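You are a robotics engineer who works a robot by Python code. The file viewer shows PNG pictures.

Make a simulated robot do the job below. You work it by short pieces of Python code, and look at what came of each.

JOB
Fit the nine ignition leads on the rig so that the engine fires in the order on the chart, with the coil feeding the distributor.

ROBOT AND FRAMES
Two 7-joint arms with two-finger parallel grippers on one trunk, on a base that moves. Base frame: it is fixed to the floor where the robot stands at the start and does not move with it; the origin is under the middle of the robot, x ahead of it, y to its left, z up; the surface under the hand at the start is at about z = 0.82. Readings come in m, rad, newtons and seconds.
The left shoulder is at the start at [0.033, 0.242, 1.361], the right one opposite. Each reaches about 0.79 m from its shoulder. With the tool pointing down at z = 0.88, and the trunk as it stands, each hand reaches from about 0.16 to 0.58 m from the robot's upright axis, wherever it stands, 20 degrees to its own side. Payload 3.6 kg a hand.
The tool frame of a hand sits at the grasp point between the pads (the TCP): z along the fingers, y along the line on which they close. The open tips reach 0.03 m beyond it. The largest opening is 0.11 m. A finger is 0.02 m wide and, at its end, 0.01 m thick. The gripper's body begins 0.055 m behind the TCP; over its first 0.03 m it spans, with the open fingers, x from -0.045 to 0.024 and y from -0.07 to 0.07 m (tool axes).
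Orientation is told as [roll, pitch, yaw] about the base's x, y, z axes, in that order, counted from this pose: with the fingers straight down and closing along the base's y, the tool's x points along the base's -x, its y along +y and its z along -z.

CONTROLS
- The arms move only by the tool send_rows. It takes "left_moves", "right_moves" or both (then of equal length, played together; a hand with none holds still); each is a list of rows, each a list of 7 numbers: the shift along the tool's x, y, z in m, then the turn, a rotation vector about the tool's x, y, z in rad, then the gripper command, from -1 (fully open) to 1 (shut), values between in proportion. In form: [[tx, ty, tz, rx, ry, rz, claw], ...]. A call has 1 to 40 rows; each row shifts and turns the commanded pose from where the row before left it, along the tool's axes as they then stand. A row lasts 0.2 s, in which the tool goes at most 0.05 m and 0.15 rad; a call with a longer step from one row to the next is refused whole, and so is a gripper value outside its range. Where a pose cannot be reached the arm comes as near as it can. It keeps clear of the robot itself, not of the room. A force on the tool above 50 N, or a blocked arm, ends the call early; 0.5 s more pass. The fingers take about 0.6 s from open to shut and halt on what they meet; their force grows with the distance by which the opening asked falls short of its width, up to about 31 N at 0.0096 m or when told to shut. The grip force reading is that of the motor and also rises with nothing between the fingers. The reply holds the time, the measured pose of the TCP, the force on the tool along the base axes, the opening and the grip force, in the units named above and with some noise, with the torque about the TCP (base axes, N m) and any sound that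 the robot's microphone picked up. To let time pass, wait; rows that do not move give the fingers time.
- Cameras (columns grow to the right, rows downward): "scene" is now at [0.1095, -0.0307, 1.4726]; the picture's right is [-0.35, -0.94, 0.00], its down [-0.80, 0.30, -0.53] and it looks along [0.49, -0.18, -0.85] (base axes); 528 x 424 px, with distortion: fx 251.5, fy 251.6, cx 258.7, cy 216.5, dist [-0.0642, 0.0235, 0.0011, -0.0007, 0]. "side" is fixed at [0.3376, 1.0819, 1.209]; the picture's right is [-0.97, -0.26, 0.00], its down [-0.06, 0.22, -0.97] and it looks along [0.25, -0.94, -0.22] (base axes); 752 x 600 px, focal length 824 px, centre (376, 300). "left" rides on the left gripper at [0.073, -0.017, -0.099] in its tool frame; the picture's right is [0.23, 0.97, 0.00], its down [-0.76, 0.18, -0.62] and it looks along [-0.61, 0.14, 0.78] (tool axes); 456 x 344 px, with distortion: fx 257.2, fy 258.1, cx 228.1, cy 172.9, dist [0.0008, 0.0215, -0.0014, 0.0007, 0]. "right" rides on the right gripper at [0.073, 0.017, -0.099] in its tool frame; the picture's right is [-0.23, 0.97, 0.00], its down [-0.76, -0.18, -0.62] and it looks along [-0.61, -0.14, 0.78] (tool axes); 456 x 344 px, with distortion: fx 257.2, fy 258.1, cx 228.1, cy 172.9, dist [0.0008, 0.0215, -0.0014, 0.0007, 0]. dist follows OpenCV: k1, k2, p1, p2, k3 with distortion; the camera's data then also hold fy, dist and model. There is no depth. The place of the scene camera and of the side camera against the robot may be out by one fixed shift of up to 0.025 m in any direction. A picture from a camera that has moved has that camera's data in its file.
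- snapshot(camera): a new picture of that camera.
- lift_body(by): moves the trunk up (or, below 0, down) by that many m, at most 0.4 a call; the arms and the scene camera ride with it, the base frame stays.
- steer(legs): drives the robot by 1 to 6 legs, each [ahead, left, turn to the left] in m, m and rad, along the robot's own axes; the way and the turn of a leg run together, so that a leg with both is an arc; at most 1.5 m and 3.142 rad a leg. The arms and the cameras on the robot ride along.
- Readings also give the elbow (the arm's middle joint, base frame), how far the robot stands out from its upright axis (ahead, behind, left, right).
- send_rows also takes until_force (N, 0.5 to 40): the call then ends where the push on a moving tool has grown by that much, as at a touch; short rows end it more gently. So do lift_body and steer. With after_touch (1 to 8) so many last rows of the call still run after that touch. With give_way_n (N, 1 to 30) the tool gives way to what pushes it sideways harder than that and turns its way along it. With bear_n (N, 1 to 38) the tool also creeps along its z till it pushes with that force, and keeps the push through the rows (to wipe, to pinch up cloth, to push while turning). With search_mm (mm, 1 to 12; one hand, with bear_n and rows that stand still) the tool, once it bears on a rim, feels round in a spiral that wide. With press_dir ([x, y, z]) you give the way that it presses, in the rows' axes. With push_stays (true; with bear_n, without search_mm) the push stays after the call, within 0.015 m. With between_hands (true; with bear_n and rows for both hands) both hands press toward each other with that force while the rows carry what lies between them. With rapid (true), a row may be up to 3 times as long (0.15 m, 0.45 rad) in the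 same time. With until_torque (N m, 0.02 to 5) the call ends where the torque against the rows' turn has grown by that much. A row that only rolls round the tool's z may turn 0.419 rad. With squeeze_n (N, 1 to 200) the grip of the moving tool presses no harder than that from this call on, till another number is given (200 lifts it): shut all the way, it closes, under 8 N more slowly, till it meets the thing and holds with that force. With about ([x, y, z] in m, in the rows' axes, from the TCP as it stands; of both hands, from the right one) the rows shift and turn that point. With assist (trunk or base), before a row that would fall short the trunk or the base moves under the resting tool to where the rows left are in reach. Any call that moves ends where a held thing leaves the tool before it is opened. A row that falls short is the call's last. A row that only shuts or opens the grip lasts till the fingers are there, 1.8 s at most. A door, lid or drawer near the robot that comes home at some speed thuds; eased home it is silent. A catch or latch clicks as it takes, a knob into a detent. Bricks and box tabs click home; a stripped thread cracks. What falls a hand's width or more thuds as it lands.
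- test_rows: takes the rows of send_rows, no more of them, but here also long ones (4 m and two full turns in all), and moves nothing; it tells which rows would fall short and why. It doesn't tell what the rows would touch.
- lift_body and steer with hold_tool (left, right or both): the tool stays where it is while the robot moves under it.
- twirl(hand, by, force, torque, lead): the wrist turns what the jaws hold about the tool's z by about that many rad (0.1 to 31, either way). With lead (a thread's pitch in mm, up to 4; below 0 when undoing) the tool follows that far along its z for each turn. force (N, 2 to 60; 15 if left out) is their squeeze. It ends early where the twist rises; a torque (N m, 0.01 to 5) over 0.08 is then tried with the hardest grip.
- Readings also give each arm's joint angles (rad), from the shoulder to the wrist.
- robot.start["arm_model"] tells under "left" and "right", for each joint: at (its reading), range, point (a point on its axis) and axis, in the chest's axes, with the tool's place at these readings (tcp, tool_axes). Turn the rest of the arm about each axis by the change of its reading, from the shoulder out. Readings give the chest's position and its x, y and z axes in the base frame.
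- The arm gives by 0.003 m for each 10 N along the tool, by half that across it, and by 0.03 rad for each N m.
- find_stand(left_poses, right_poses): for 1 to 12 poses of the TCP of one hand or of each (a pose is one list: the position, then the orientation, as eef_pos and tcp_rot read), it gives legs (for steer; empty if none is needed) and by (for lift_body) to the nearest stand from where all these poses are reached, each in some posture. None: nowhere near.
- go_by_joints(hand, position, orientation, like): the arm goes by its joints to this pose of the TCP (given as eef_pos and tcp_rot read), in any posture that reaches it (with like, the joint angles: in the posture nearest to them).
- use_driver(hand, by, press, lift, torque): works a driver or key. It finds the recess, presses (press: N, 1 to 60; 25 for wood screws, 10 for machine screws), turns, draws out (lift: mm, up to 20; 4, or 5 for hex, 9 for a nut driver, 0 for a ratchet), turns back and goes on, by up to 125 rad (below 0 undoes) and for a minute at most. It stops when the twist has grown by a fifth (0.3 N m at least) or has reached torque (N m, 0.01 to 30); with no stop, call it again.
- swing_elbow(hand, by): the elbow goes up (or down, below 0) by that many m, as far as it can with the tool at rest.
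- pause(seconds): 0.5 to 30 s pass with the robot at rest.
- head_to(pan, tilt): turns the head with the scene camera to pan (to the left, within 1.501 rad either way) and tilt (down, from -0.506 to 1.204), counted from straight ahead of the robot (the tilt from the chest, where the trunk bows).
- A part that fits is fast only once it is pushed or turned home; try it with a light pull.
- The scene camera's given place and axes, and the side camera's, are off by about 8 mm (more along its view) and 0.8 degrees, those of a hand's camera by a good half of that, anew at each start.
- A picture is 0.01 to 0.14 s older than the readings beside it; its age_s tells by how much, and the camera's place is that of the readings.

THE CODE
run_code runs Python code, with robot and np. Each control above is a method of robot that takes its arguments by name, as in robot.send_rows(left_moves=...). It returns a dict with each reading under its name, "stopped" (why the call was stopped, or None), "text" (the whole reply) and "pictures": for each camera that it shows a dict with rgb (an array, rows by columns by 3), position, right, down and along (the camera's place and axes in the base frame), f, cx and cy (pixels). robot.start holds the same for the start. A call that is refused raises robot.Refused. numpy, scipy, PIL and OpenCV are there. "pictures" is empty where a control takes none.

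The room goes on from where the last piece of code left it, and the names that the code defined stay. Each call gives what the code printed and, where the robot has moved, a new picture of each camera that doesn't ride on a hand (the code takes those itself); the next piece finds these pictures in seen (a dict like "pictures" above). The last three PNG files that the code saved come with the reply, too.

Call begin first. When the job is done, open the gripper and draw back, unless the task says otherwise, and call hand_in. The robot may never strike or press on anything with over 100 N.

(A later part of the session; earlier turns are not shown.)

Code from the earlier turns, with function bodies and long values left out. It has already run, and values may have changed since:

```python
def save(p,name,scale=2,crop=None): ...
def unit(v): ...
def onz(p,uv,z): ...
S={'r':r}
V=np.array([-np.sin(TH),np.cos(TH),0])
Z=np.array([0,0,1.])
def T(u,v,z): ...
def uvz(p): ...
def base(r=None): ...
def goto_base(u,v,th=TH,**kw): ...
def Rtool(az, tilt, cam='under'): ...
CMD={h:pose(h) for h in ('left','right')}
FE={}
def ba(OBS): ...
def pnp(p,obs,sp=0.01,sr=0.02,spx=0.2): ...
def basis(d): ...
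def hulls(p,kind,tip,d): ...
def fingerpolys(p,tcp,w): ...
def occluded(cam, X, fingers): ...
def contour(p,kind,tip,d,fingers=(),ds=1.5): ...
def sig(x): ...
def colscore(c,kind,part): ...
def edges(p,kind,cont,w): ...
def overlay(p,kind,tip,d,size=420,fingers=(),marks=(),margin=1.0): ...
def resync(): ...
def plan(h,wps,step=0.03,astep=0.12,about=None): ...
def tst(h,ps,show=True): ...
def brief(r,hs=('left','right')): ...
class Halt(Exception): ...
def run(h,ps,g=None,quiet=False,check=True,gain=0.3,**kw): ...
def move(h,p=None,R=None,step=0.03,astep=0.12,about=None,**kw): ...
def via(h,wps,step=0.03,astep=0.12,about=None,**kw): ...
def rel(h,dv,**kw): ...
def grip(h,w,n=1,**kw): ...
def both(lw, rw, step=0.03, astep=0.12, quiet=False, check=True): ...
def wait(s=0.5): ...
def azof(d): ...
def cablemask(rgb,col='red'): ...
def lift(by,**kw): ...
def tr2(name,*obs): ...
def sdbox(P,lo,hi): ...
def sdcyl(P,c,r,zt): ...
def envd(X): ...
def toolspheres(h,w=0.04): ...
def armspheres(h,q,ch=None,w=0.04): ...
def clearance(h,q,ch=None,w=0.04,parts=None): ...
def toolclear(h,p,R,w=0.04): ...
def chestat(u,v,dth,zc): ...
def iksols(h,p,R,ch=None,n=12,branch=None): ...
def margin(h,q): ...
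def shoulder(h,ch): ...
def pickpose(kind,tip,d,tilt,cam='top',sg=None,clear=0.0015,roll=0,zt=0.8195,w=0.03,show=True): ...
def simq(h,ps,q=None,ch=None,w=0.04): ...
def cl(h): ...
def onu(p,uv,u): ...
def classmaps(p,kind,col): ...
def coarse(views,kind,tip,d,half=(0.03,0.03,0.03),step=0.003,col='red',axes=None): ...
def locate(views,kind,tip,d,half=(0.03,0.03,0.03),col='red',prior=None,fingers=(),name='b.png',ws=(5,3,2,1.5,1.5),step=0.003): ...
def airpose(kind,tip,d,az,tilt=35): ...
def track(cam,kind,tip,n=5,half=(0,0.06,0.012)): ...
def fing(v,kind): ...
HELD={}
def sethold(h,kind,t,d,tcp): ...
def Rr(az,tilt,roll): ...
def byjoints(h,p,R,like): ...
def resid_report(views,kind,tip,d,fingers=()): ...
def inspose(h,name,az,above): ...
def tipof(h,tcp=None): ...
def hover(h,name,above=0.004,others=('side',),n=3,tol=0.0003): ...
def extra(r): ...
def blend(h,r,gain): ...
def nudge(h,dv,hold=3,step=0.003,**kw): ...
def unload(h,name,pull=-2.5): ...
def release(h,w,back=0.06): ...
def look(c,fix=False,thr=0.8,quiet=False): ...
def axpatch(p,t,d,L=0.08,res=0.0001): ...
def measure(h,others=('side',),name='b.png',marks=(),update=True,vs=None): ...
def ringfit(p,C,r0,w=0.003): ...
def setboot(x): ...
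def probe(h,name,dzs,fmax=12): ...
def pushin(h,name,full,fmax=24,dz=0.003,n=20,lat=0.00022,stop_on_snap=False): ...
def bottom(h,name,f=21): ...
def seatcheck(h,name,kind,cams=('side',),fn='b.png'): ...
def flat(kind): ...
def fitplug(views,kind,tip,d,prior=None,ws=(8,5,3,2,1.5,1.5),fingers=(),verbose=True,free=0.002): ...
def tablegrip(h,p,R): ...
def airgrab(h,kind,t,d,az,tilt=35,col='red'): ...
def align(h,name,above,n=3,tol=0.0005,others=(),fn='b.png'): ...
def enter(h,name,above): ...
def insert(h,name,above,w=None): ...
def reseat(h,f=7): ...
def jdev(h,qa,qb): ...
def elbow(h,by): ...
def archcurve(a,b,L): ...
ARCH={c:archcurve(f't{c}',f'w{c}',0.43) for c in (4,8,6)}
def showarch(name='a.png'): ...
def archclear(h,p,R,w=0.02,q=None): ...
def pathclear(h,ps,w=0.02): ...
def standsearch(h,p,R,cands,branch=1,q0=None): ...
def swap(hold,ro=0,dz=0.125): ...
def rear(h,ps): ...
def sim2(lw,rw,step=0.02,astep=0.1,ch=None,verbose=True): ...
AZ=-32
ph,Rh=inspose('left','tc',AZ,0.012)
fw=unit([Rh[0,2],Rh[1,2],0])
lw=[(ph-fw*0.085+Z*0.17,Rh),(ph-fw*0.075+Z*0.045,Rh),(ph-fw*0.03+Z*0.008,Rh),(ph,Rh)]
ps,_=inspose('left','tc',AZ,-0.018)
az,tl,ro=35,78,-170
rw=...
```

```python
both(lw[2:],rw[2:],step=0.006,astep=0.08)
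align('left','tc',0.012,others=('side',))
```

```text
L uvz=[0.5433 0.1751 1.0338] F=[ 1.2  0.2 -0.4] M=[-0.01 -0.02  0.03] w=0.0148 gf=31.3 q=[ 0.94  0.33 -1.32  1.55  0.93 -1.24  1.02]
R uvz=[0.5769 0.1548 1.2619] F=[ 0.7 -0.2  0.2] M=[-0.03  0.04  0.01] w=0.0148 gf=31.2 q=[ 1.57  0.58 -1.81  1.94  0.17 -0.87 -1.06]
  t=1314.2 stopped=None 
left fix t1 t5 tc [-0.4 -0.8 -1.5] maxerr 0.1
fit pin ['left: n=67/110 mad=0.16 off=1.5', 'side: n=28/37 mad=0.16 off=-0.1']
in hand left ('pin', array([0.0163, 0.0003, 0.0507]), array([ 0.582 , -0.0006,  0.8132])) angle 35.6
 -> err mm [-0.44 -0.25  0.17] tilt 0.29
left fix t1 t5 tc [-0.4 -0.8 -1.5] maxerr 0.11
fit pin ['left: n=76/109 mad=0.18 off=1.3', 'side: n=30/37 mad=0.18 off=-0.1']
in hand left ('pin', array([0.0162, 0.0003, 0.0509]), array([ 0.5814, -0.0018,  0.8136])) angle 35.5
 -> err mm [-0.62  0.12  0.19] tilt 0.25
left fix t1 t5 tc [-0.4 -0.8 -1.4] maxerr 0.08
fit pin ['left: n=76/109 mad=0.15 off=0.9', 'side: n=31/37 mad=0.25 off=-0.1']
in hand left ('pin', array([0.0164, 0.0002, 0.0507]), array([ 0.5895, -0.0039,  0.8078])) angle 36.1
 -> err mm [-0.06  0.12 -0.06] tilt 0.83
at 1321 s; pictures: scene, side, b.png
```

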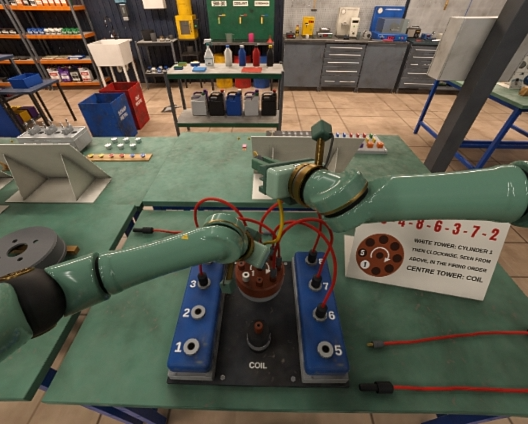

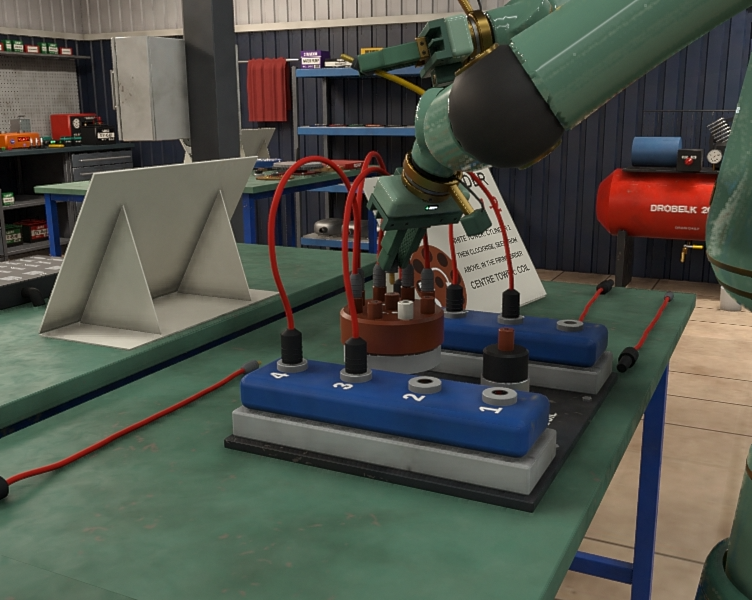

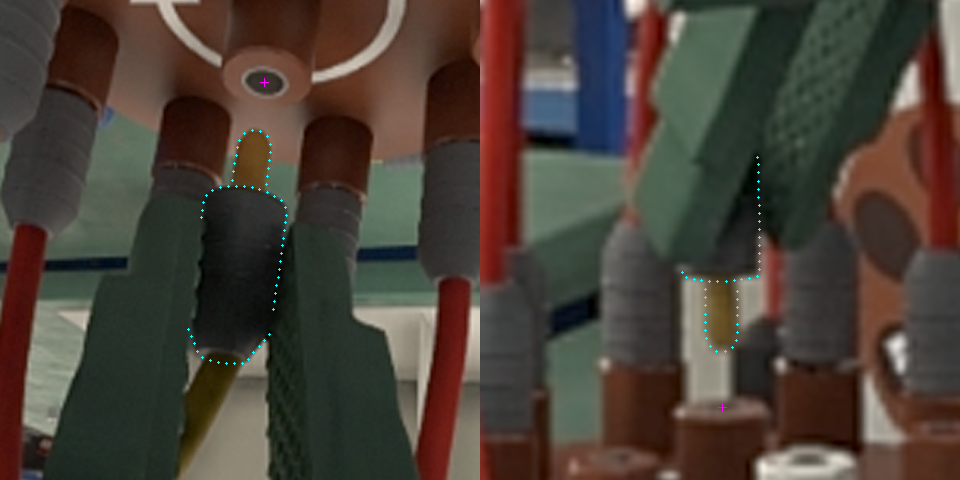

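```python
rel('right',T(0.005,0,-0.012),step=0.006,quiet=True)
insert('left','tc',0.012)
seatcheck('left','tc','pin')
```

```text
enter [ 0.3 -0.2 -2.9] F [ 2.2 -0.2  0.4] None 
  tip-hole [-0.   1.  -4.7] F [ 1.2 -0.4  3. ] M [ 0.01 -0.18  0.02]  
  tip-hole [ 0.8 -0.  -8.1] F [2.4 0.9 2.1] M [ 0.03 -0.18  0.07]  
  tip-hole [  0.2   0.1 -10. ] F [1.7 1.9 5. ] M [ 0.02 -0.2   0.04]  
  tip-hole [  0.1   1.  -10.7] F [-0.6  1.2  7.5] M [-0.   -0.18  0.01]  
  tip-hole [ -0.4   0.1 -11.5] F [ 0.3  1.1 12. ] M [ 0.02 -0.2  -0.02]  
  tip-hole [  1.1  -0.1 -16.2] F [-1.9  2.2 10.2] M [-0.03 -0.18  0.03]  heard: snap
  tip-hole [  1.1  -0.3 -16.2] F [-0.6  1.5 15.5] M [-0.11 -0.25  0.02]  
  press -16.2 [-1.1  1.4 18.7] 
  up: depth -16.2 F [-0.2  0.6 10.5] 
  up: depth -16.2 F [ 0.  -1.6  4.2] 
  up: depth -16.2 F [-1.  -1.9  1.8] 
  up: depth -16.1 F [-0.8 -2.7 -0.2] 
  up: depth -16.5 F [-0.2 -3.5  0.1] 
  up: depth -16.5 F [-0.2 -4.  -0.2] 
  up: depth -16.4 F [ 0.8 -3.5 -1.1] 
  up: depth -16.5 F [ 0.7 -4.5 -4.2] 
  reseat 10.0 eased [-2.  -2.4  2.4] 
  opened F [0.8 0.7 0.3] cmd-meas [ 1.4 -0.8 -0.5] 
L uvz=[0.4968 0.2049 1.0517] F=[-0.8  0.3 -0.3] M=[-0.01  0.03  0.01] w=0.025 gf=0.1 q=[ 0.89  0.48 -1.31  1.83  0.92 -1.37  1.15]
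  t=1356.2 stopped=None 
left fix t1 t5 t2 [ 0.5  0.5 -0.2] maxerr 0.09
fit pin ['left: n=56/91 mad=0.31 off=0.9', 'side: n=43/59 mad=0.50 off=-0.0']
SEAT tc [ -0.1617   0.1609 -15.9273] [-0.0065  0.0046 -1.    ]
at 1357 s; pictures: scene, side, b.png
```

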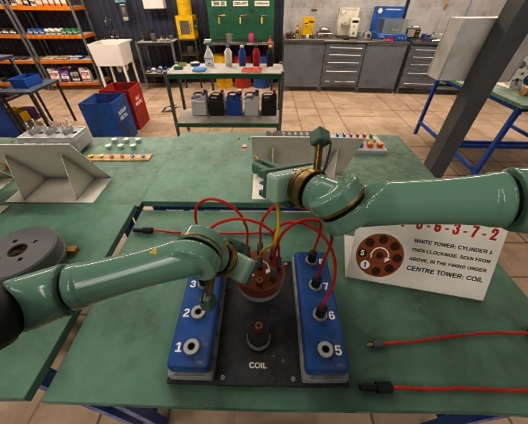

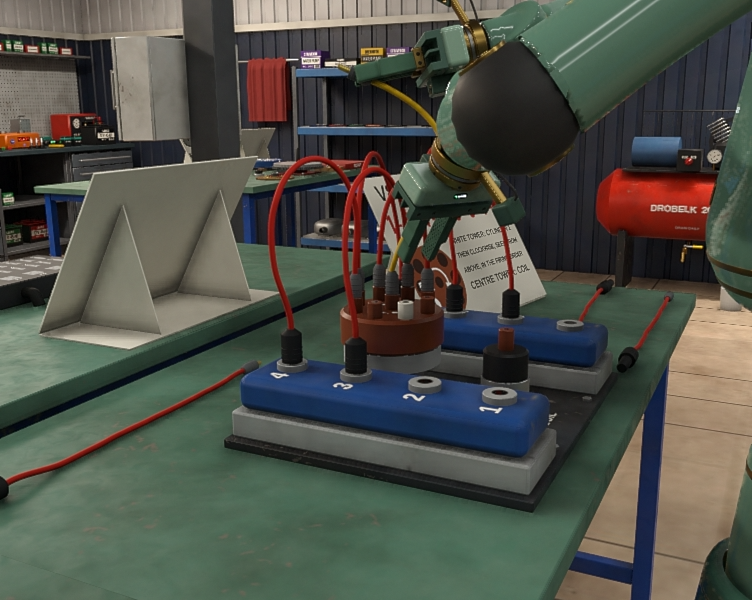

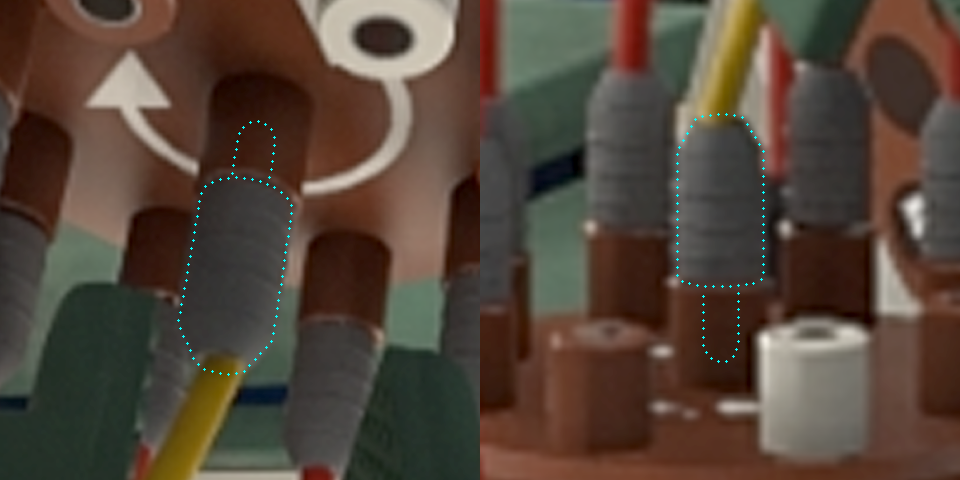

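```python
R=CMD['left'][1]
via('left',[(T(0.44,0.25,1.08),R),(T(0.40,0.40,1.14),Rtool(-15,30))],step=0.02)
save(look('side'),'a.png',1.2); save(look('scene'),'b.png',1.6)
AZ=40
ph,Rh=inspose('right','coil',AZ,0.012)
rw=[(T(0.53,0.19,1.235),Rr(35,70,-120)),(T(0.47,0.19,1.17),Rr(38,55,-60)),(T(0.415,0.17,1.08),Rr(40,40,-15)),(ph+Z*0.02,Rh),(ph,Rh)]
sim2([(None,None)]*5,rw)
for x in rw: 
    r_,d_=rear('right',x); print(uvz(r_),uvz(d_),np.linalg.norm(r_-(FE['tc']+Z*0.03)))
print(tst('right',plan('right',rw,0.04,0.15)) if 1 else 0)
```

```text
L uvz=[0.401  0.4011 1.1399] F=[-0.4  0.6  0.4] M=[ 0.02 -0.04 -0.05] w=0.025 gf=0.0 q=[ 0.9   1.16 -1.16  2.45  1.25 -1.58  1.47]
  t=1359.8 stopped=None 
arms 0.158 margin 0.07 err 0.0002 span max 0.000 end 0.000 arch L 0.148 R 0.042 [ 0.9  1.2 -1.2  2.4  1.3 -1.6  1.5] [ 1.3  0.5 -1.5  2.   0.5 -1.1 -0.5]
arms 0.151 margin 0.07 err 0.0001 span max 0.000 end 0.000 arch L 0.148 R 0.039 [ 0.9  1.2 -1.2  2.4  1.3 -1.6  1.5] [ 1.   0.5 -1.3  2.1  0.7 -1.4  0.2]
arms 0.145 margin 0.07 err 0.0001 span max 0.000 end 0.000 arch L 0.148 R 0.051 [ 0.9  1.2 -1.2  2.4  1.3 -1.6  1.5] [ 0.6  0.4 -1.2  2.1  0.8 -1.6  0.9]
arms 0.155 margin 0.07 err 0.0000 span max 0.000 end 0.000 arch L 0.148 R 0.075 [ 0.9  1.2 -1.2  2.4  1.3 -1.6  1.5] [ 0.5  0.4 -1.1  2.1  0.7 -1.5  1. ]
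arms 0.178 margin 0.07 err 0.0002 span max 0.000 end 0.000 arch L 0.148 R 0.080 [ 0.9  1.2 -1.2  2.4  1.3 -1.6  1.5] [ 0.5  0.4 -1.2  2.   0.7 -1.4  1. ]
[0.5325 0.2015 1.2263] [ 0.9969  0.0781 -0.0037] 0.23034144746123664
[0.4739 0.2038 1.1672] [ 0.7019 -0.0938 -0.706 ] 0.19023032500006298
[0.4239 0.1813 1.0774] [ 0.1635 -0.0584 -0.9848] 0.15429748536773588
[0.4016 0.1675 1.0178] [-0.  0. -1.] 0.1560416610765668
[0.4016 0.1675 0.9978] [-0.  0. -1.] 0.15501290266146928
True
at 1360 s; pictures: scene, side, a.png, b.png
```

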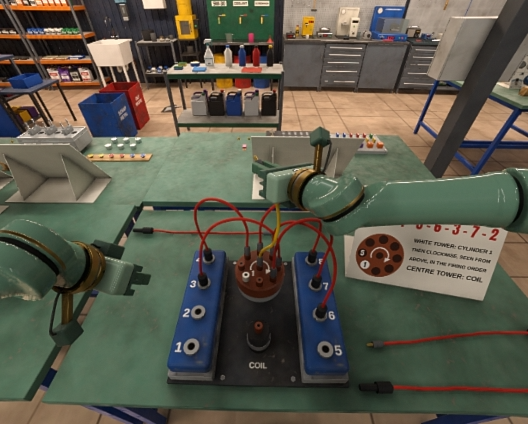

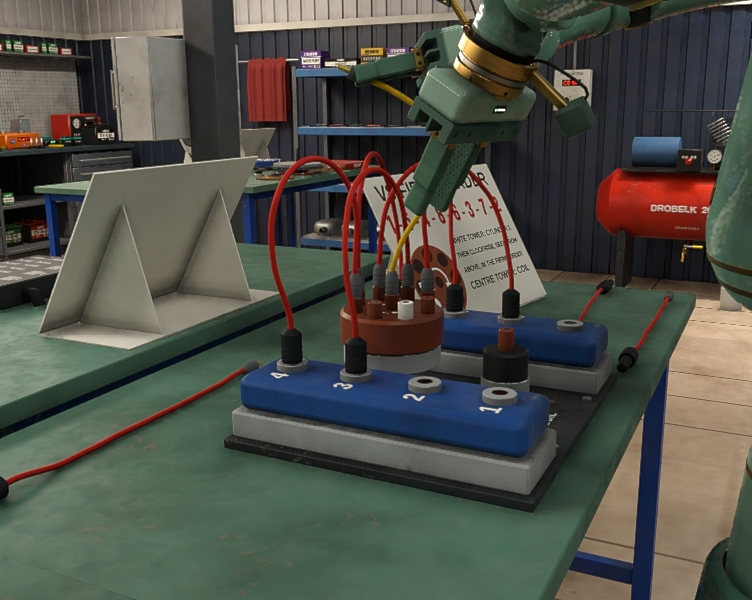

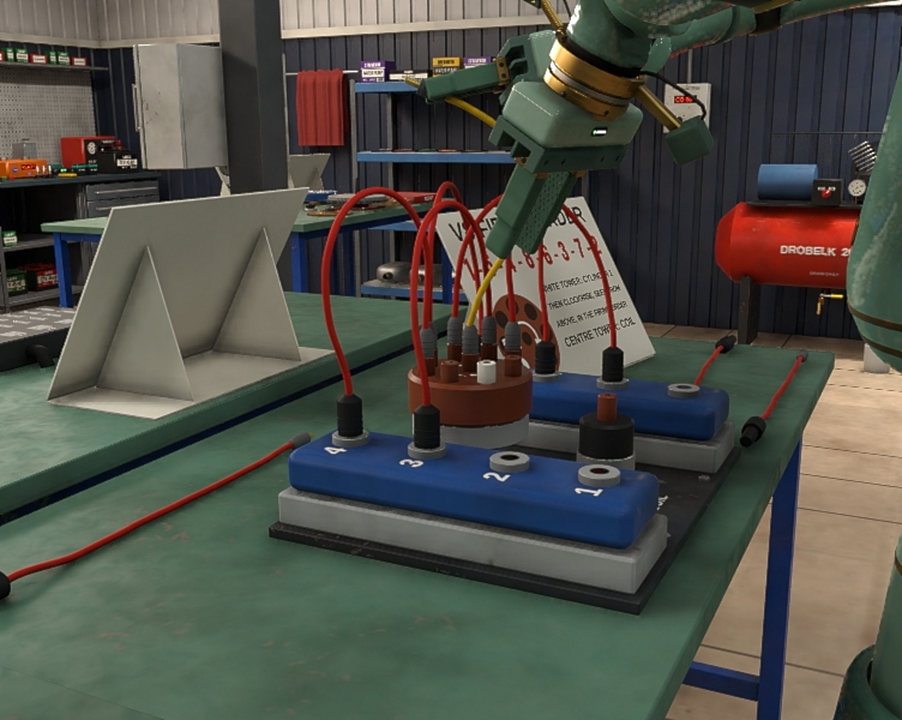

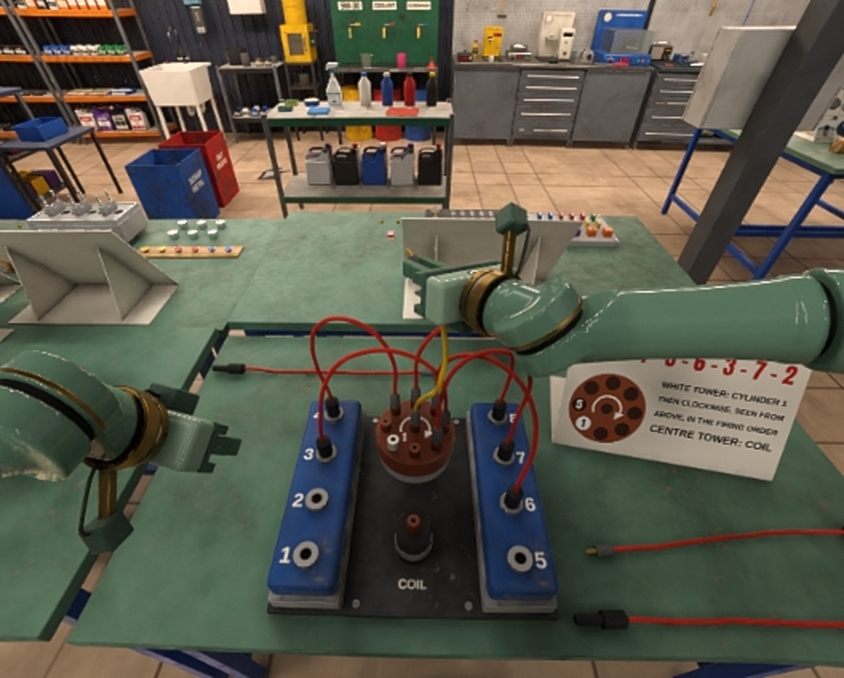

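```python
move('left',T(0.50,0.48,1.33),Rtool(-10,65),quiet=True)
via('right',rw[:2],step=0.012,astep=0.08)
c1=look('scene'); s1=look('side')
via('right',rw[2:],step=0.012,astep=0.08)
save(s1,'a.png',1.0)
align('right','coil',0.012,others=('side',))
```

```text
R uvz=[0.4696 0.1887 1.1697] F=[-0.9 -0.3  0. ] M=[ 0.02 -0.03 -0.02] w=0.0148 gf=30.7 q=[ 0.95  0.46 -1.28  2.12  0.74 -1.4   0.24]
  t=1368.2 stopped=None 
R uvz=[0.3911 0.1585 1.001 ] F=[-0.7  0.1  0.2] M=[ 0.03  0.02 -0.04] w=0.0148 gf=31.1 q=[ 0.48  0.44 -1.17  2.01  0.67 -1.45  1.01]
  t=1372.5 stopped=None 
right fix coil w1 w2 [-0.5 -0.3  0.1] maxerr 0.09
fit pin ['right: n=61/95 mad=0.34 off=1.5', 'side: n=47/48 mad=0.36 off=-0.1']
in hand right ('pin', array([0.0174, 0.0002, 0.049 ]), array([0.5936, 0.0046, 0.8048])) angle 36.4
 -> err mm [0.49 0.36 0.02] tilt 0.74
right fix coil w1 w2 [-0.2 -0.6  0.3] maxerr 0.07
fit pin ['right: n=63/96 mad=0.35 off=1.5', 'side: n=47/48 mad=0.29 off=-0.2']
in hand right ('pin', array([0.0177, 0.0003, 0.0485]), array([0.6025, 0.0038, 0.7981])) angle 37.0
 -> err mm [-0.08 -0.43 -0.41] tilt 1.22
right fix coil w1 w2 [ 0.  -0.2 -0.4] maxerr 0.03
fit pin ['right: n=65/96 mad=0.31 off=1.7', 'side: n=48/48 mad=0.34 off=-0.2']
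in hand right ('pin', array([0.0175, 0.0003, 0.0488]), array([0.6019, 0.0049, 0.7985])) angle 37.0
 -> err mm [-0.02  0.4   0.19] tilt 0.25
at 1376 s; pictures: scene, side, a.png, b.png
```

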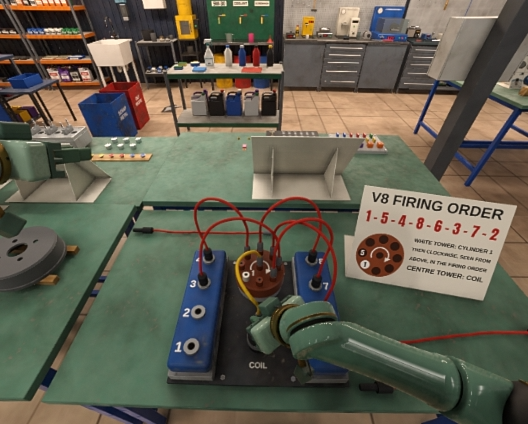

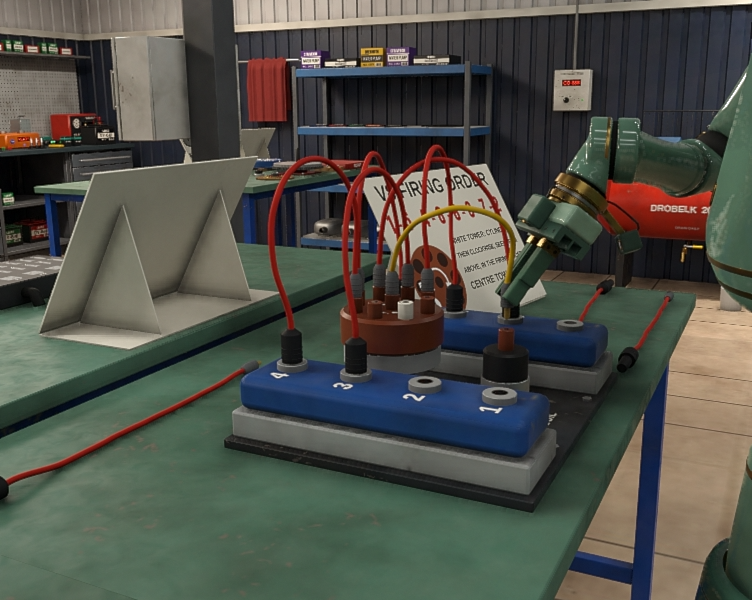

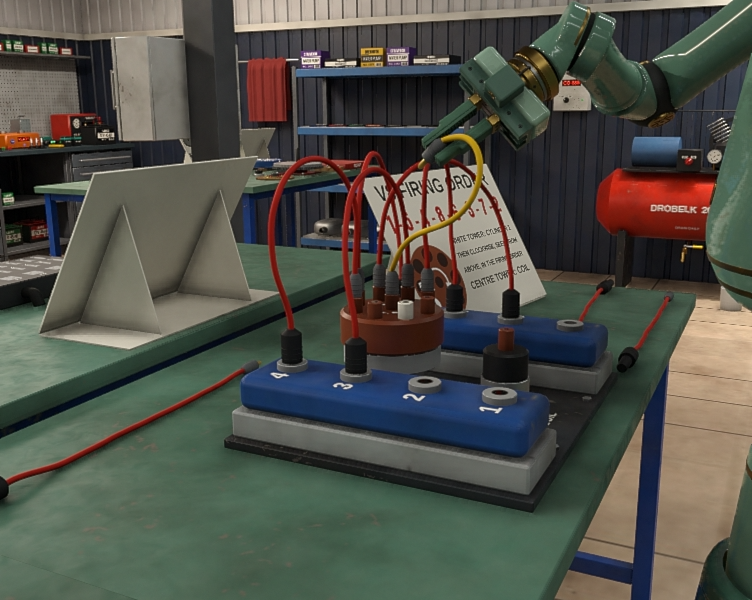

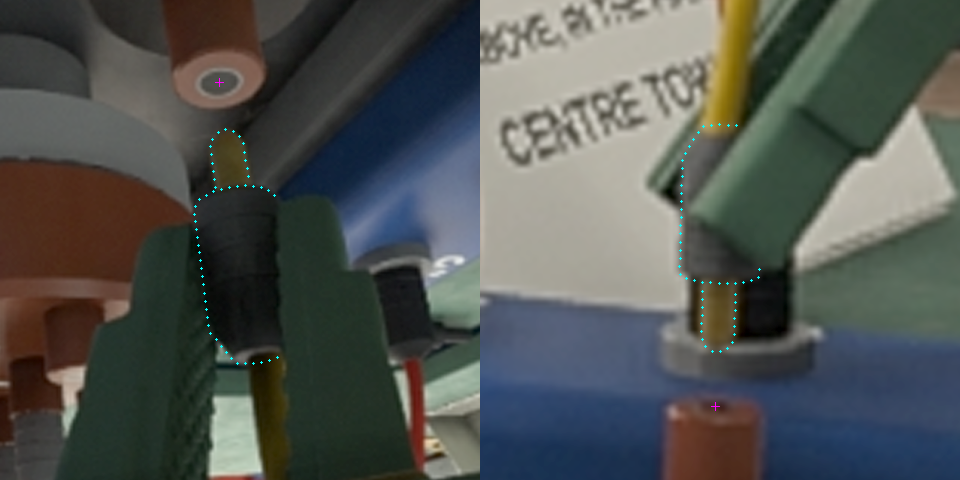

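```python
insert('right','coil',0.012)
seatcheck('right','coil','pin')
R=CMD['right'][1]
via('right',[(T(0.35,0.08,1.06),R),(T(0.35,-0.06,1.14),Rtool(30,25)),(T(0.38,-0.20,1.12),Rtool(15,15))],step=0.02)
save(look('scene'),'a.png',1.8)
```

```text
enter [-0.4 -0.  -4.1] F [0.3 1.8 1.7] None 
  tip-hole [ 0.4  0.8 -6.1] F [0.3 0.6 4. ] M [ 0.06 -0.05 -0.05]  
  tip-hole [ 0.7  0.9 -8.5] F [-0.6  0.2  3.5] M [ 0.06 -0.03 -0.02]  
  tip-hole [  0.8   0.2 -10.3] F [-0.5 -0.7  6.8] M [ 0.11 -0.06 -0.03]  
  tip-hole [  0.3   0.6 -11.8] F [-1.4 -1.2 10.8] M [ 0.05 -0.1  -0.04]  
  tip-hole [  1.1  -0.3 -15.7] F [ 1.3 -1.2 10.4] M [ 0.09 -0.2  -0.04]  heard: snap
  tip-hole [  0.8   0.2 -17. ] F [ 1.  -1.2 11.3] M [ 0.1  -0.14 -0.04]  
  tip-hole [  1.    0.1 -17. ] F [ 1.   0.3 18.7] M [ 0.12 -0.15 -0.05]  
  up: depth -17.0 F [ 1.5  1.1 11.7] 
  up: depth -17.0 F [1.3 1.8 0.5] 
  up: depth -16.9 F [ 1.3  1.1 -0.8] 
  up: depth -16.9 F [ 0.3  0.6 -5.6] 
  reseat 9.9 eased [2.2 0.8 2.5] 
  opened F [0.5 0.5 0.3] cmd-meas [-1.2  0.9 -1.6] 
R uvz=[0.3468 0.1219 1.0189] F=[ 1.2 -0.5 -0.2] M=[0.02 0.02 0.02] w=0.0246 gf=0.0 q=[ 0.39  0.6  -1.18  2.24  0.61 -1.49  1.08]
  t=1398.0 stopped=None 
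right fix w1 w2 [ 0.   0.3 -0.8] maxerr 0.09
fit pin ['right: n=47/88 mad=0.63 off=1.2', 'side: n=43/63 mad=0.40 off=0.1']
SEAT coil [ -0.5984  -0.1478 -16.0751] [-0.0007  0.005  -1.    ]
TEST right 20 right hand would fall short: row 8, 9, 10, 12 (row 8: joint 4 at its end (1 is at the shoulder); short by 0.007 m and 0.017 rad; another posture of the arm reaches the last pose; with assist the robot looks for a place from which the rows are in reach)
Traceback (most recent call last):
  File "code131", line 5, in <module>
    via('right',[(T(0.35,0.08,1.06),R),(T(0.35,-0.06,1.14),Rtool(30,25)),(T(0.38,-0.20,1.12),Rtool(15,15))],step=0.02)
    ~~~^^^^^^^^^^^^^^^^^^^^^^^^^^^^^^^^^^^^^^^^^^^^^^^^^^^^^^^^^^^^^^^^^^^^^^^^^^^^^^^^^^^^^^^^^^^^^^^^^^^^^^^^^^^^^^^
  File "code18", line 40, in via
    def via(h,wps,step=0.03,astep=0.12,about=None,**kw): return run(h,plan(h,wps,step,astep,about),**kw)
                                                                ~~~^^^^^^^^^^^^^^^^^^^^^^^^^^^^^^^^^^^^^
  File "code18", line 28, in run
    if check and not tst(h,ps): raise Halt('not in reach')
                                ^^^^^^^^^^^^^^^^^^^^^^^^^^
Halt: not in reach
at 1398 s; pictures: scene, side, b.png
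```

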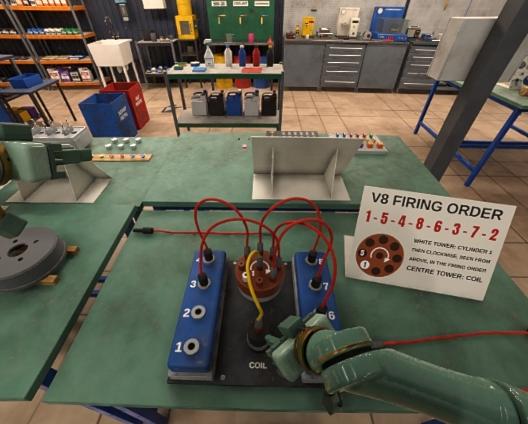

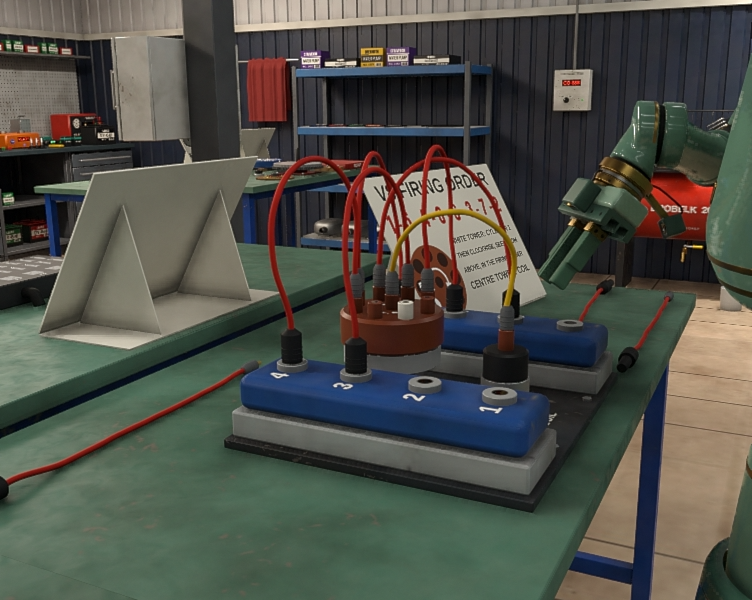

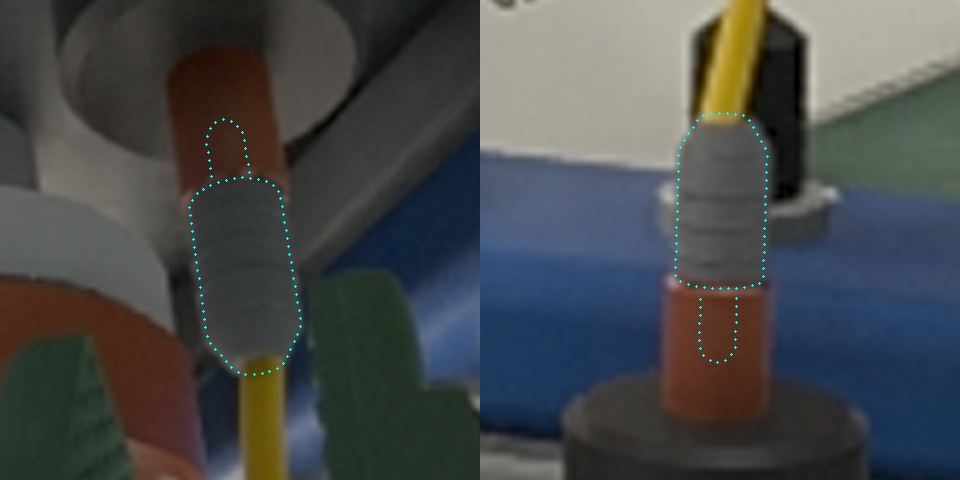

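```python
R=CMD['right'][1]
w=[(T(0.345,0.05,1.03),Rtool(35,28)),(T(0.345,-0.08,1.03),Rtool(25,18)),(T(0.38,-0.20,1.02),Rtool(10,10))]
ARCH['c']=archcurve('tc','coil',0.30)
sim2([(None,None)]*3,w)
via('right',w,step=0.02)
showarch('a.png')
import itertools
GOOD={'pin':('pin',np.array([0.017,0,0.049]),unit([0.574,0,0.819])),'boot':('boot',np.array([0.033,0,0.0683]),unit([0.574,0,0.819]))}
A0=dict(ARCH)
def scan(name,kind,h='left',azs=range(-120,91,10),top=4):
    old=HELD.get(h); HELD[h]=GOOD[kind]; out=[]
    for az in azs:
        cs={}
        for ab in ((0.012,-0.016) if kind=='pin' else (0.02,-0.04)):
            p,R=inspose(h,name,az,ab)
            for c,x in archclear(h,p,R,0.02 if kind=='pin' else 0.03).items(): cs[c]=min(cs.get(c,9),x)
        out.append((round(sum(min(0,x-0.005) for x in cs.values()),3),az,{c:x for c,x in cs.items() if x<0.01}))
    if old: HELD[h]=old
    else: HELD.pop(h)
    return sorted(out,key=lambda x:-x[0])[:top]
for order in itertools.permutations((5,1,2)):
    ARCH.clear(); ARCH.update(A0); print(order)
    for c in order:
        print('  t',c,scan(f't{c}','pin',top=2)); print('  w',c,scan(f'w{c}','boot',top=1)); ARCH[c]=archcurve(f't{c}',f'w{c}',0.43)
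ARCH.clear(); ARCH.update(A0)
```

```text
arms 0.366 margin 0.17 err 0.0000 span max 0.000 end 0.000 arch L 0.255 R 0.055 [ 1.   1.4 -0.9  2.3  1.  -1.1  1.3] [ 0.4  0.8 -1.1  2.3  0.9 -1.6  1.1]
arms 0.415 margin 0.16 err 0.0000 span max 0.000 end 0.000 arch L 0.255 R 0.075 [ 1.   1.4 -0.9  2.3  1.  -1.1  1.3] [ 0.4  1.1 -1.   2.3  1.1 -1.5  1.1]
arms 0.484 margin 0.17 err 0.0000 span max 0.000 end 0.000 arch L 0.255 R 0.123 [ 1.   1.4 -0.9  2.3  1.  -1.1  1.3] [ 0.4  1.3 -0.9  2.   1.4 -1.4  1. ]
R uvz=[ 0.3794 -0.2007  1.0183] F=[-0.7  0.1  0.6] M=[-0.    0.02  0.  ] w=0.0246 gf=0.0 q=[ 0.42  1.29 -0.88  2.05  1.4  -1.34  0.95]
  t=1402.6 stopped=None 
(5, 1, 2)
  t 5 [(-0.015, -50, {3: -0.01}), (-0.017, -40, {3: -0.012})]
  w 5 [(0, -100, {'c': 0.006})]
  t 1 [(-0.011, -30, {3: 0.005, 'c': -0.006}), (-0.012, -40, {3: -0.006, 'c': 0.004})]
  w 1 [(0, -120, {})]
  t 2 [(-0.032, 10, {'c': -0.011, 5: -0.011}), (-0.032, 20, {'c': -0.012, 5: -0.01})]
  w 2 [(0, -120, {})]
(5, 2, 1)
  t 5 [(-0.015, -50, {3: -0.01}), (-0.017, -40, {3: -0.012})]
  w 5 [(0, -100, {'c': 0.006})]
  t 2 [(-0.012, -80, {3: -0.004, 5: 0.002}), (-0.013, -70, {3: -0.005, 'c': 0.002, 5: 0.007})]
  w 2 [(0, -120, {})]
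  t 1 [(-0.022, -80, {3: -0.015, 2: 0.003}), (-0.024, -20, {'c': -0.014, 2: -0.0})]
  w 1 [(0, -120, {2: 0.007})]
(1, 5, 2)
  t 1 [(-0.011, -30, {3: 0.005, 'c': -0.006}), (-0.012, -40, {3: -0.006, 'c': 0.004})]
  w 1 [(0, -120, {})]
  t 5 [(-0.019, -90, {4: 0.004, 3: -0.013}), (-0.028, -100, {4: -0.005, 3: -0.013})]
  w 5 [(0, -100, {'c': 0.006})]
  t 2 [(-0.032, 10, {'c': -0.011, 5: -0.011}), (-0.032, 20, {'c': -0.012, 5: -0.01})]
  w 2 [(0, -120, {})]
(1, 2, 5)
  t 1 [(-0.011, -30, {3: 0.005, 'c': -0.006}), (-0.012, -40, {3: -0.006, 'c': 0.004})]
  w 1 [(0, -120, {})]
  t 2 [(-0.016, 10, {'c': -0.011}), (-0.016, 40, {7: 0.005, 'c': -0.011})]
  w 2 [(0, -120, {})]
  t 5 [(-0.019, -90, {4: 0.004, 3: -0.013}), (-0.028, -100, {4: -0.005, 3: -0.013})]
  w 5 [(0, -100, {'c': 0.006})]
(2, 5, 1)
  t 2 [(-0.009, -80, {3: -0.004}), (-0.013, -70, {3: -0.005, 'c': 0.002})]
  w 2 [(0, -120, {})]
  t 5 [(-0.019, -90, {4: 0.004, 3: -0.013}), (-0.028, -100, {4: -0.005, 3: -0.013})]
  w 5 [(0, -100, {'c': 0.006})]
  t 1 [(-0.022, -80, {3: -0.015, 2: 0.003}), (-0.024, -20, {'c': -0.014, 2: -0.0})]
  w 1 [(0, -120, {2: 0.007})]
(2, 1, 5)
  t 2 [(-0.009, -80, {3: -0.004}), (-0.013, -70, {3: -0.005, 'c': 0.002})]
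  w 2 [(0, -120, {})]
  t 1 [(-0.019, 0, {'c': -0.007, 2: -0.002}), (-0.022, -80, {3: -0.015, 2: 0.003})]
  w 1 [(0, -120, {2: 0.007})]
  t 5 [(-0.019, -90, {4: 0.004, 3: -0.013}), (-0.028, -100, {4: -0.005, 3: -0.013})]
  w 5 [(0, -100, {'c': 0.006})]
at 1403 s; pictures: scene, side, a.png
```

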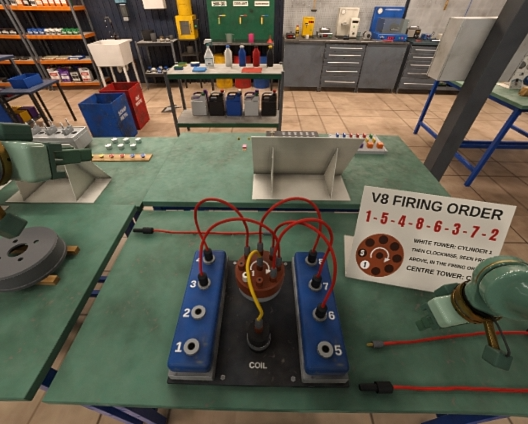

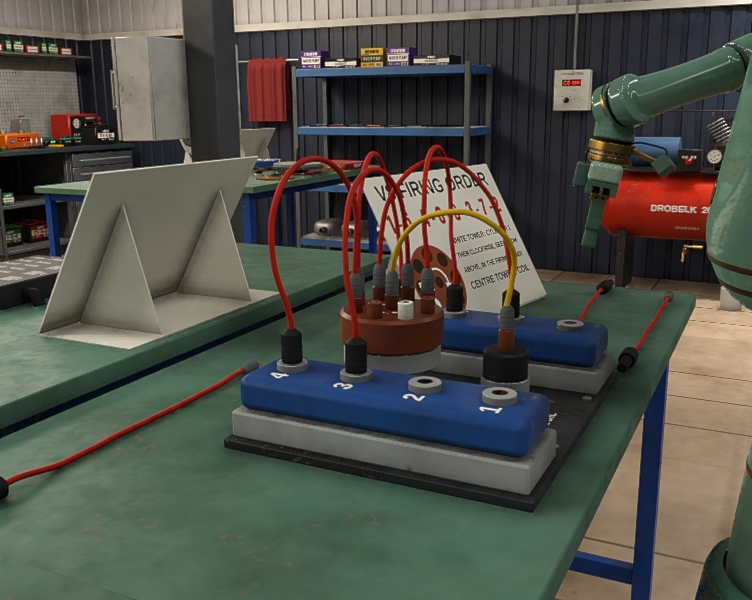

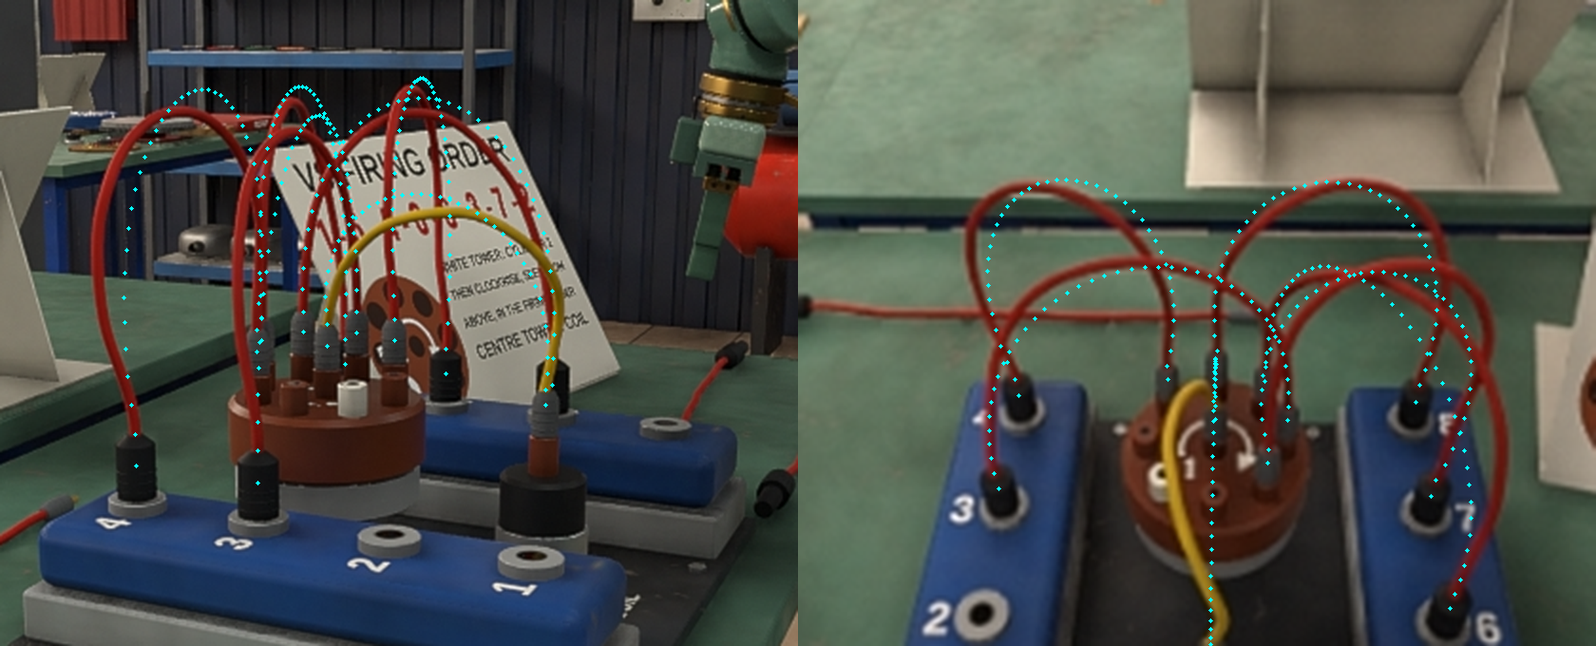

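```python
P=ARCH['c'].copy(); sgm=np.linspace(0,1,len(P)); P+=V*(0.022*np.sin(np.pi*np.clip(sgm*1.35,0,1)))[:,None]; P[:,2]-=0.008*np.sin(np.pi*sgm); ARCH['c']=P
tipB=T(0.43,-0.66,0.8315); dB=-V
p,R=pickpose('boot',tipB,dB,48,'top',w=0.04)
print(uvz(p),uvz(S['r']['chest position']),base())
standsearch('right',p,R,[(0.03,-0.15,0,1.39),(0.03,-0.15,0,1.30),(0.0,-0.05,0,1.33),(0.0,-0.05,20,1.33),(0.0,-0.15,20,1.33),(-0.05,-0.2,0,1.33)])
```

```text
contact length 21.2 mm; mid [-0.0029  0.      0.0222]
[ 0.43   -0.5875  0.8485] [0.0431 0.168  1.3887] [ 0.064   0.1537 -0.192 ]
(0.03, -0.15, 0, 1.39)
    0.557
    (0.94, np.float64(0.0), [0.77, 0.57, -1.59, 0.98, 0.99, -1.68, -0.15])
    (0.84, np.float64(0.0), [0.42, 0.44, -0.75, 0.98, 0.42, -1.77, -0.47])
    (0.53, np.float64(0.0), [0.96, 0.53, -2.04, 0.98, 1.24, -1.54, -0.05])
(0.03, -0.15, 0, 1.3)
    0.483
    (0.81, np.float64(0.0), [0.91, 0.82, -1.58, 1.48, 1.22, -2.05, 0.06])
    (0.64, np.float64(0.0), [0.34, 0.59, -0.62, 1.48, 0.69, -2.22, -0.34])
    (0.49, np.float64(0.0), [1.22, 0.76, -2.07, 1.48, 1.36, -1.84, 0.15])
(0.0, -0.05, 0, 1.33)
    0.549
    (0.98, np.float64(0.0), [0.89, 0.79, -1.58, 1.05, 1.01, -1.58, -0.36])
    (1.01, np.float64(0.0), [0.5, 0.65, -0.72, 1.05, 0.54, -1.71, -0.65])
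    (0.52, np.float64(0.0), [1.12, 0.75, -2.05, 1.05, 1.21, -1.43, -0.27])
(0.0, -0.05, 20, 1.33)
    0.505
    (0.86, np.float64(0.0), [0.72, 1.23, -1.71, 1.35, 1.1, -1.43, -0.08])
    (1.12, np.float64(0.0), [-0.03, 1.08, -0.56, 1.35, 0.85, -1.66, -0.31])
    (0.36, np.float64(0.0), [1.07, 1.18, -2.21, 1.35, 1.18, -1.31, -0.0])
(0.0, -0.15, 20, 1.33)
    0.478
    (0.9, np.float64(0.0), [0.76, 1.11, -1.66, 1.51, 1.22, -1.76, 0.17])
    (0.81, np.float64(0.0), [0.02, 0.89, -0.51, 1.51, 0.88, -2.05, -0.12])
    (0.41, np.float64(0.0), [1.1, 1.06, -2.16, 1.51, 1.31, -1.6, 0.24])
(-0.05, -0.2, 0, 1.33)
    0.565
    (0.85, np.float64(0.0), [0.94, 0.44, -1.56, 0.91, 1.13, -1.86, -0.19])
    (0.72, np.float64(0.0), [0.63, 0.32, -0.75, 0.91, 0.5, -1.95, -0.47])
    (0.56, np.float64(0.0), [1.12, 0.41, -2.0, 0.91, 1.4, -1.69, -0.12])
at 1403 s; pictures: none, as the robot has not moved
```

```python
move('left',T(0.48,0.42,1.34),Rtool(-15,65),quiet=True)
goto_base(0.03,-0.15); resync()
w=[(T(0.40,-0.53,0.99),Rtool(-100,25,'top')),(p+T(0,0.0,0.075),R)]
simq('right',plan('right',w))
via('right',w,step=0.02)
v=look('right'); c=look('scene',True); save(v,'a.png',1.5); save(c,'b.png',1.6)
```

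```text
base uv [ 0.0288 -0.1455] h -0.202 stopped None chest [ 0.0393 -0.1484  1.3889]
sim right clear (0.099, 'chart', 'hand') margin 0.49 err 0.0 q [ 0.69  0.74 -1.29  1.35  1.04 -2.05 -0.09]
R uvz=[ 0.4318 -0.5859  0.924 ] F=[-0.4  0.1 -0.1] M=[-0.01  0.02  0.  ] w=0.0246 gf=0.1 q=[ 0.7   0.74 -1.3   1.35  1.04 -2.05 -0.1 ]
  t=1410.4 stopped=None 
scene fix t1 w1 w5 w2 [ 0.5 -0.7 -0.8] maxerr 0.02
at 1410 s; pictures: scene, side, a.png, b.png
```

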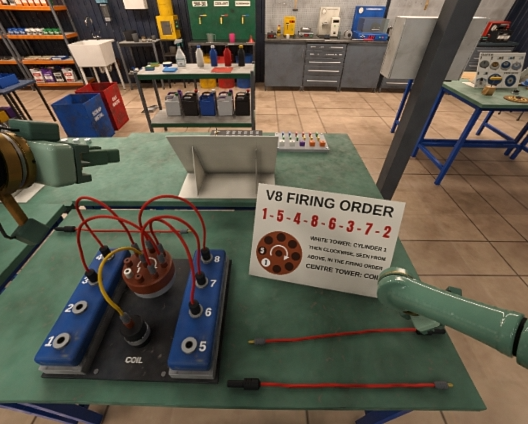

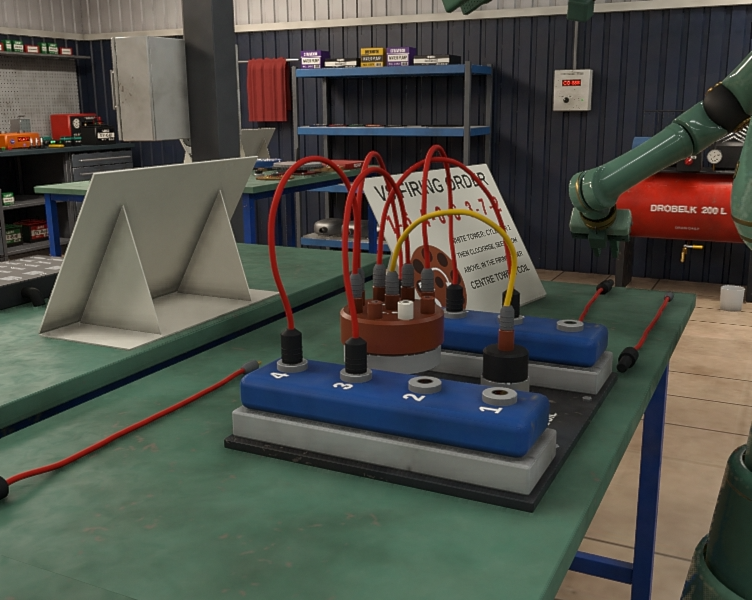

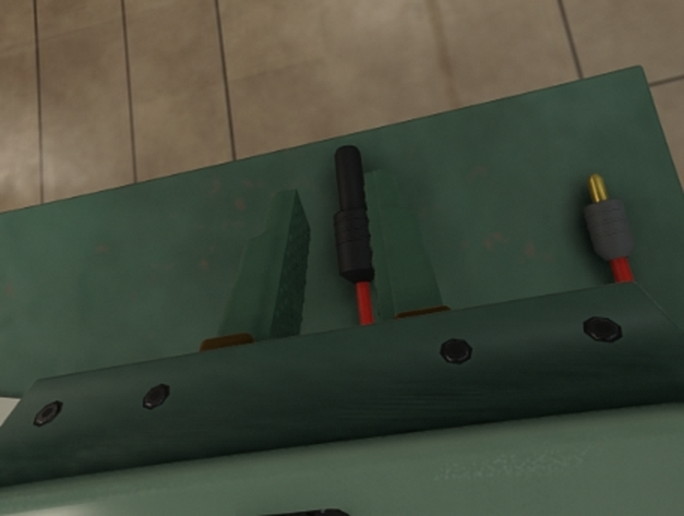

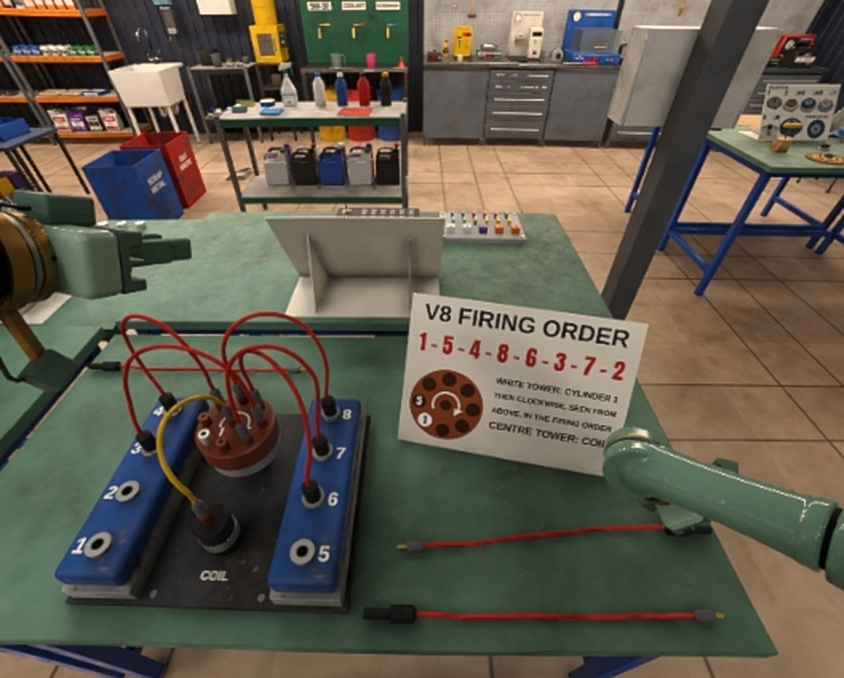

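```python
grip('right',0.055,3,quiet=True)
v=look('right'); s=look('side')
t0=onz(v,(348/1.5,148/1.5),0.831); t1=onz(v,(358/1.5,282/1.5),0.831); print(uvz(t0),uvz(t1))
tB,dB=locate([v],'boot',t0,unit(t0-t1),(0.006,0.006,0.001),prior=flat('boot'),step=0.002)
p,R=pickpose('boot',tB,dB,48,'top',w=0.04); print(uvz(p),azof(dB))
simq('right',plan('right',[(p+Z*0.015,R),(p,R)]))
```

```text
[ 0.4273 -0.6649  0.831 ] [ 0.4344 -0.5855  0.831 ]
coarse score 4.6 shift [-0.002 -0.004  0.001]
fit boot ['right: n=145/146 mad=0.13 off=0.5']
boot tip [ 0.4283 -0.6657  0.8309] dir [-0.0478 -0.9988 -0.0135]
contact length 21.4 mm; mid [-0.0029  0.      0.022 ]
[ 0.4318 -0.5934  0.8485] -92.74248046766652
sim right clear (0.03, 'table', 'hand') margin 0.86 err 0.0 q [ 0.69  0.53 -1.37  0.89  0.89 -1.7  -0.23]
at 1411 s; pictures: scene, side, b.png
```

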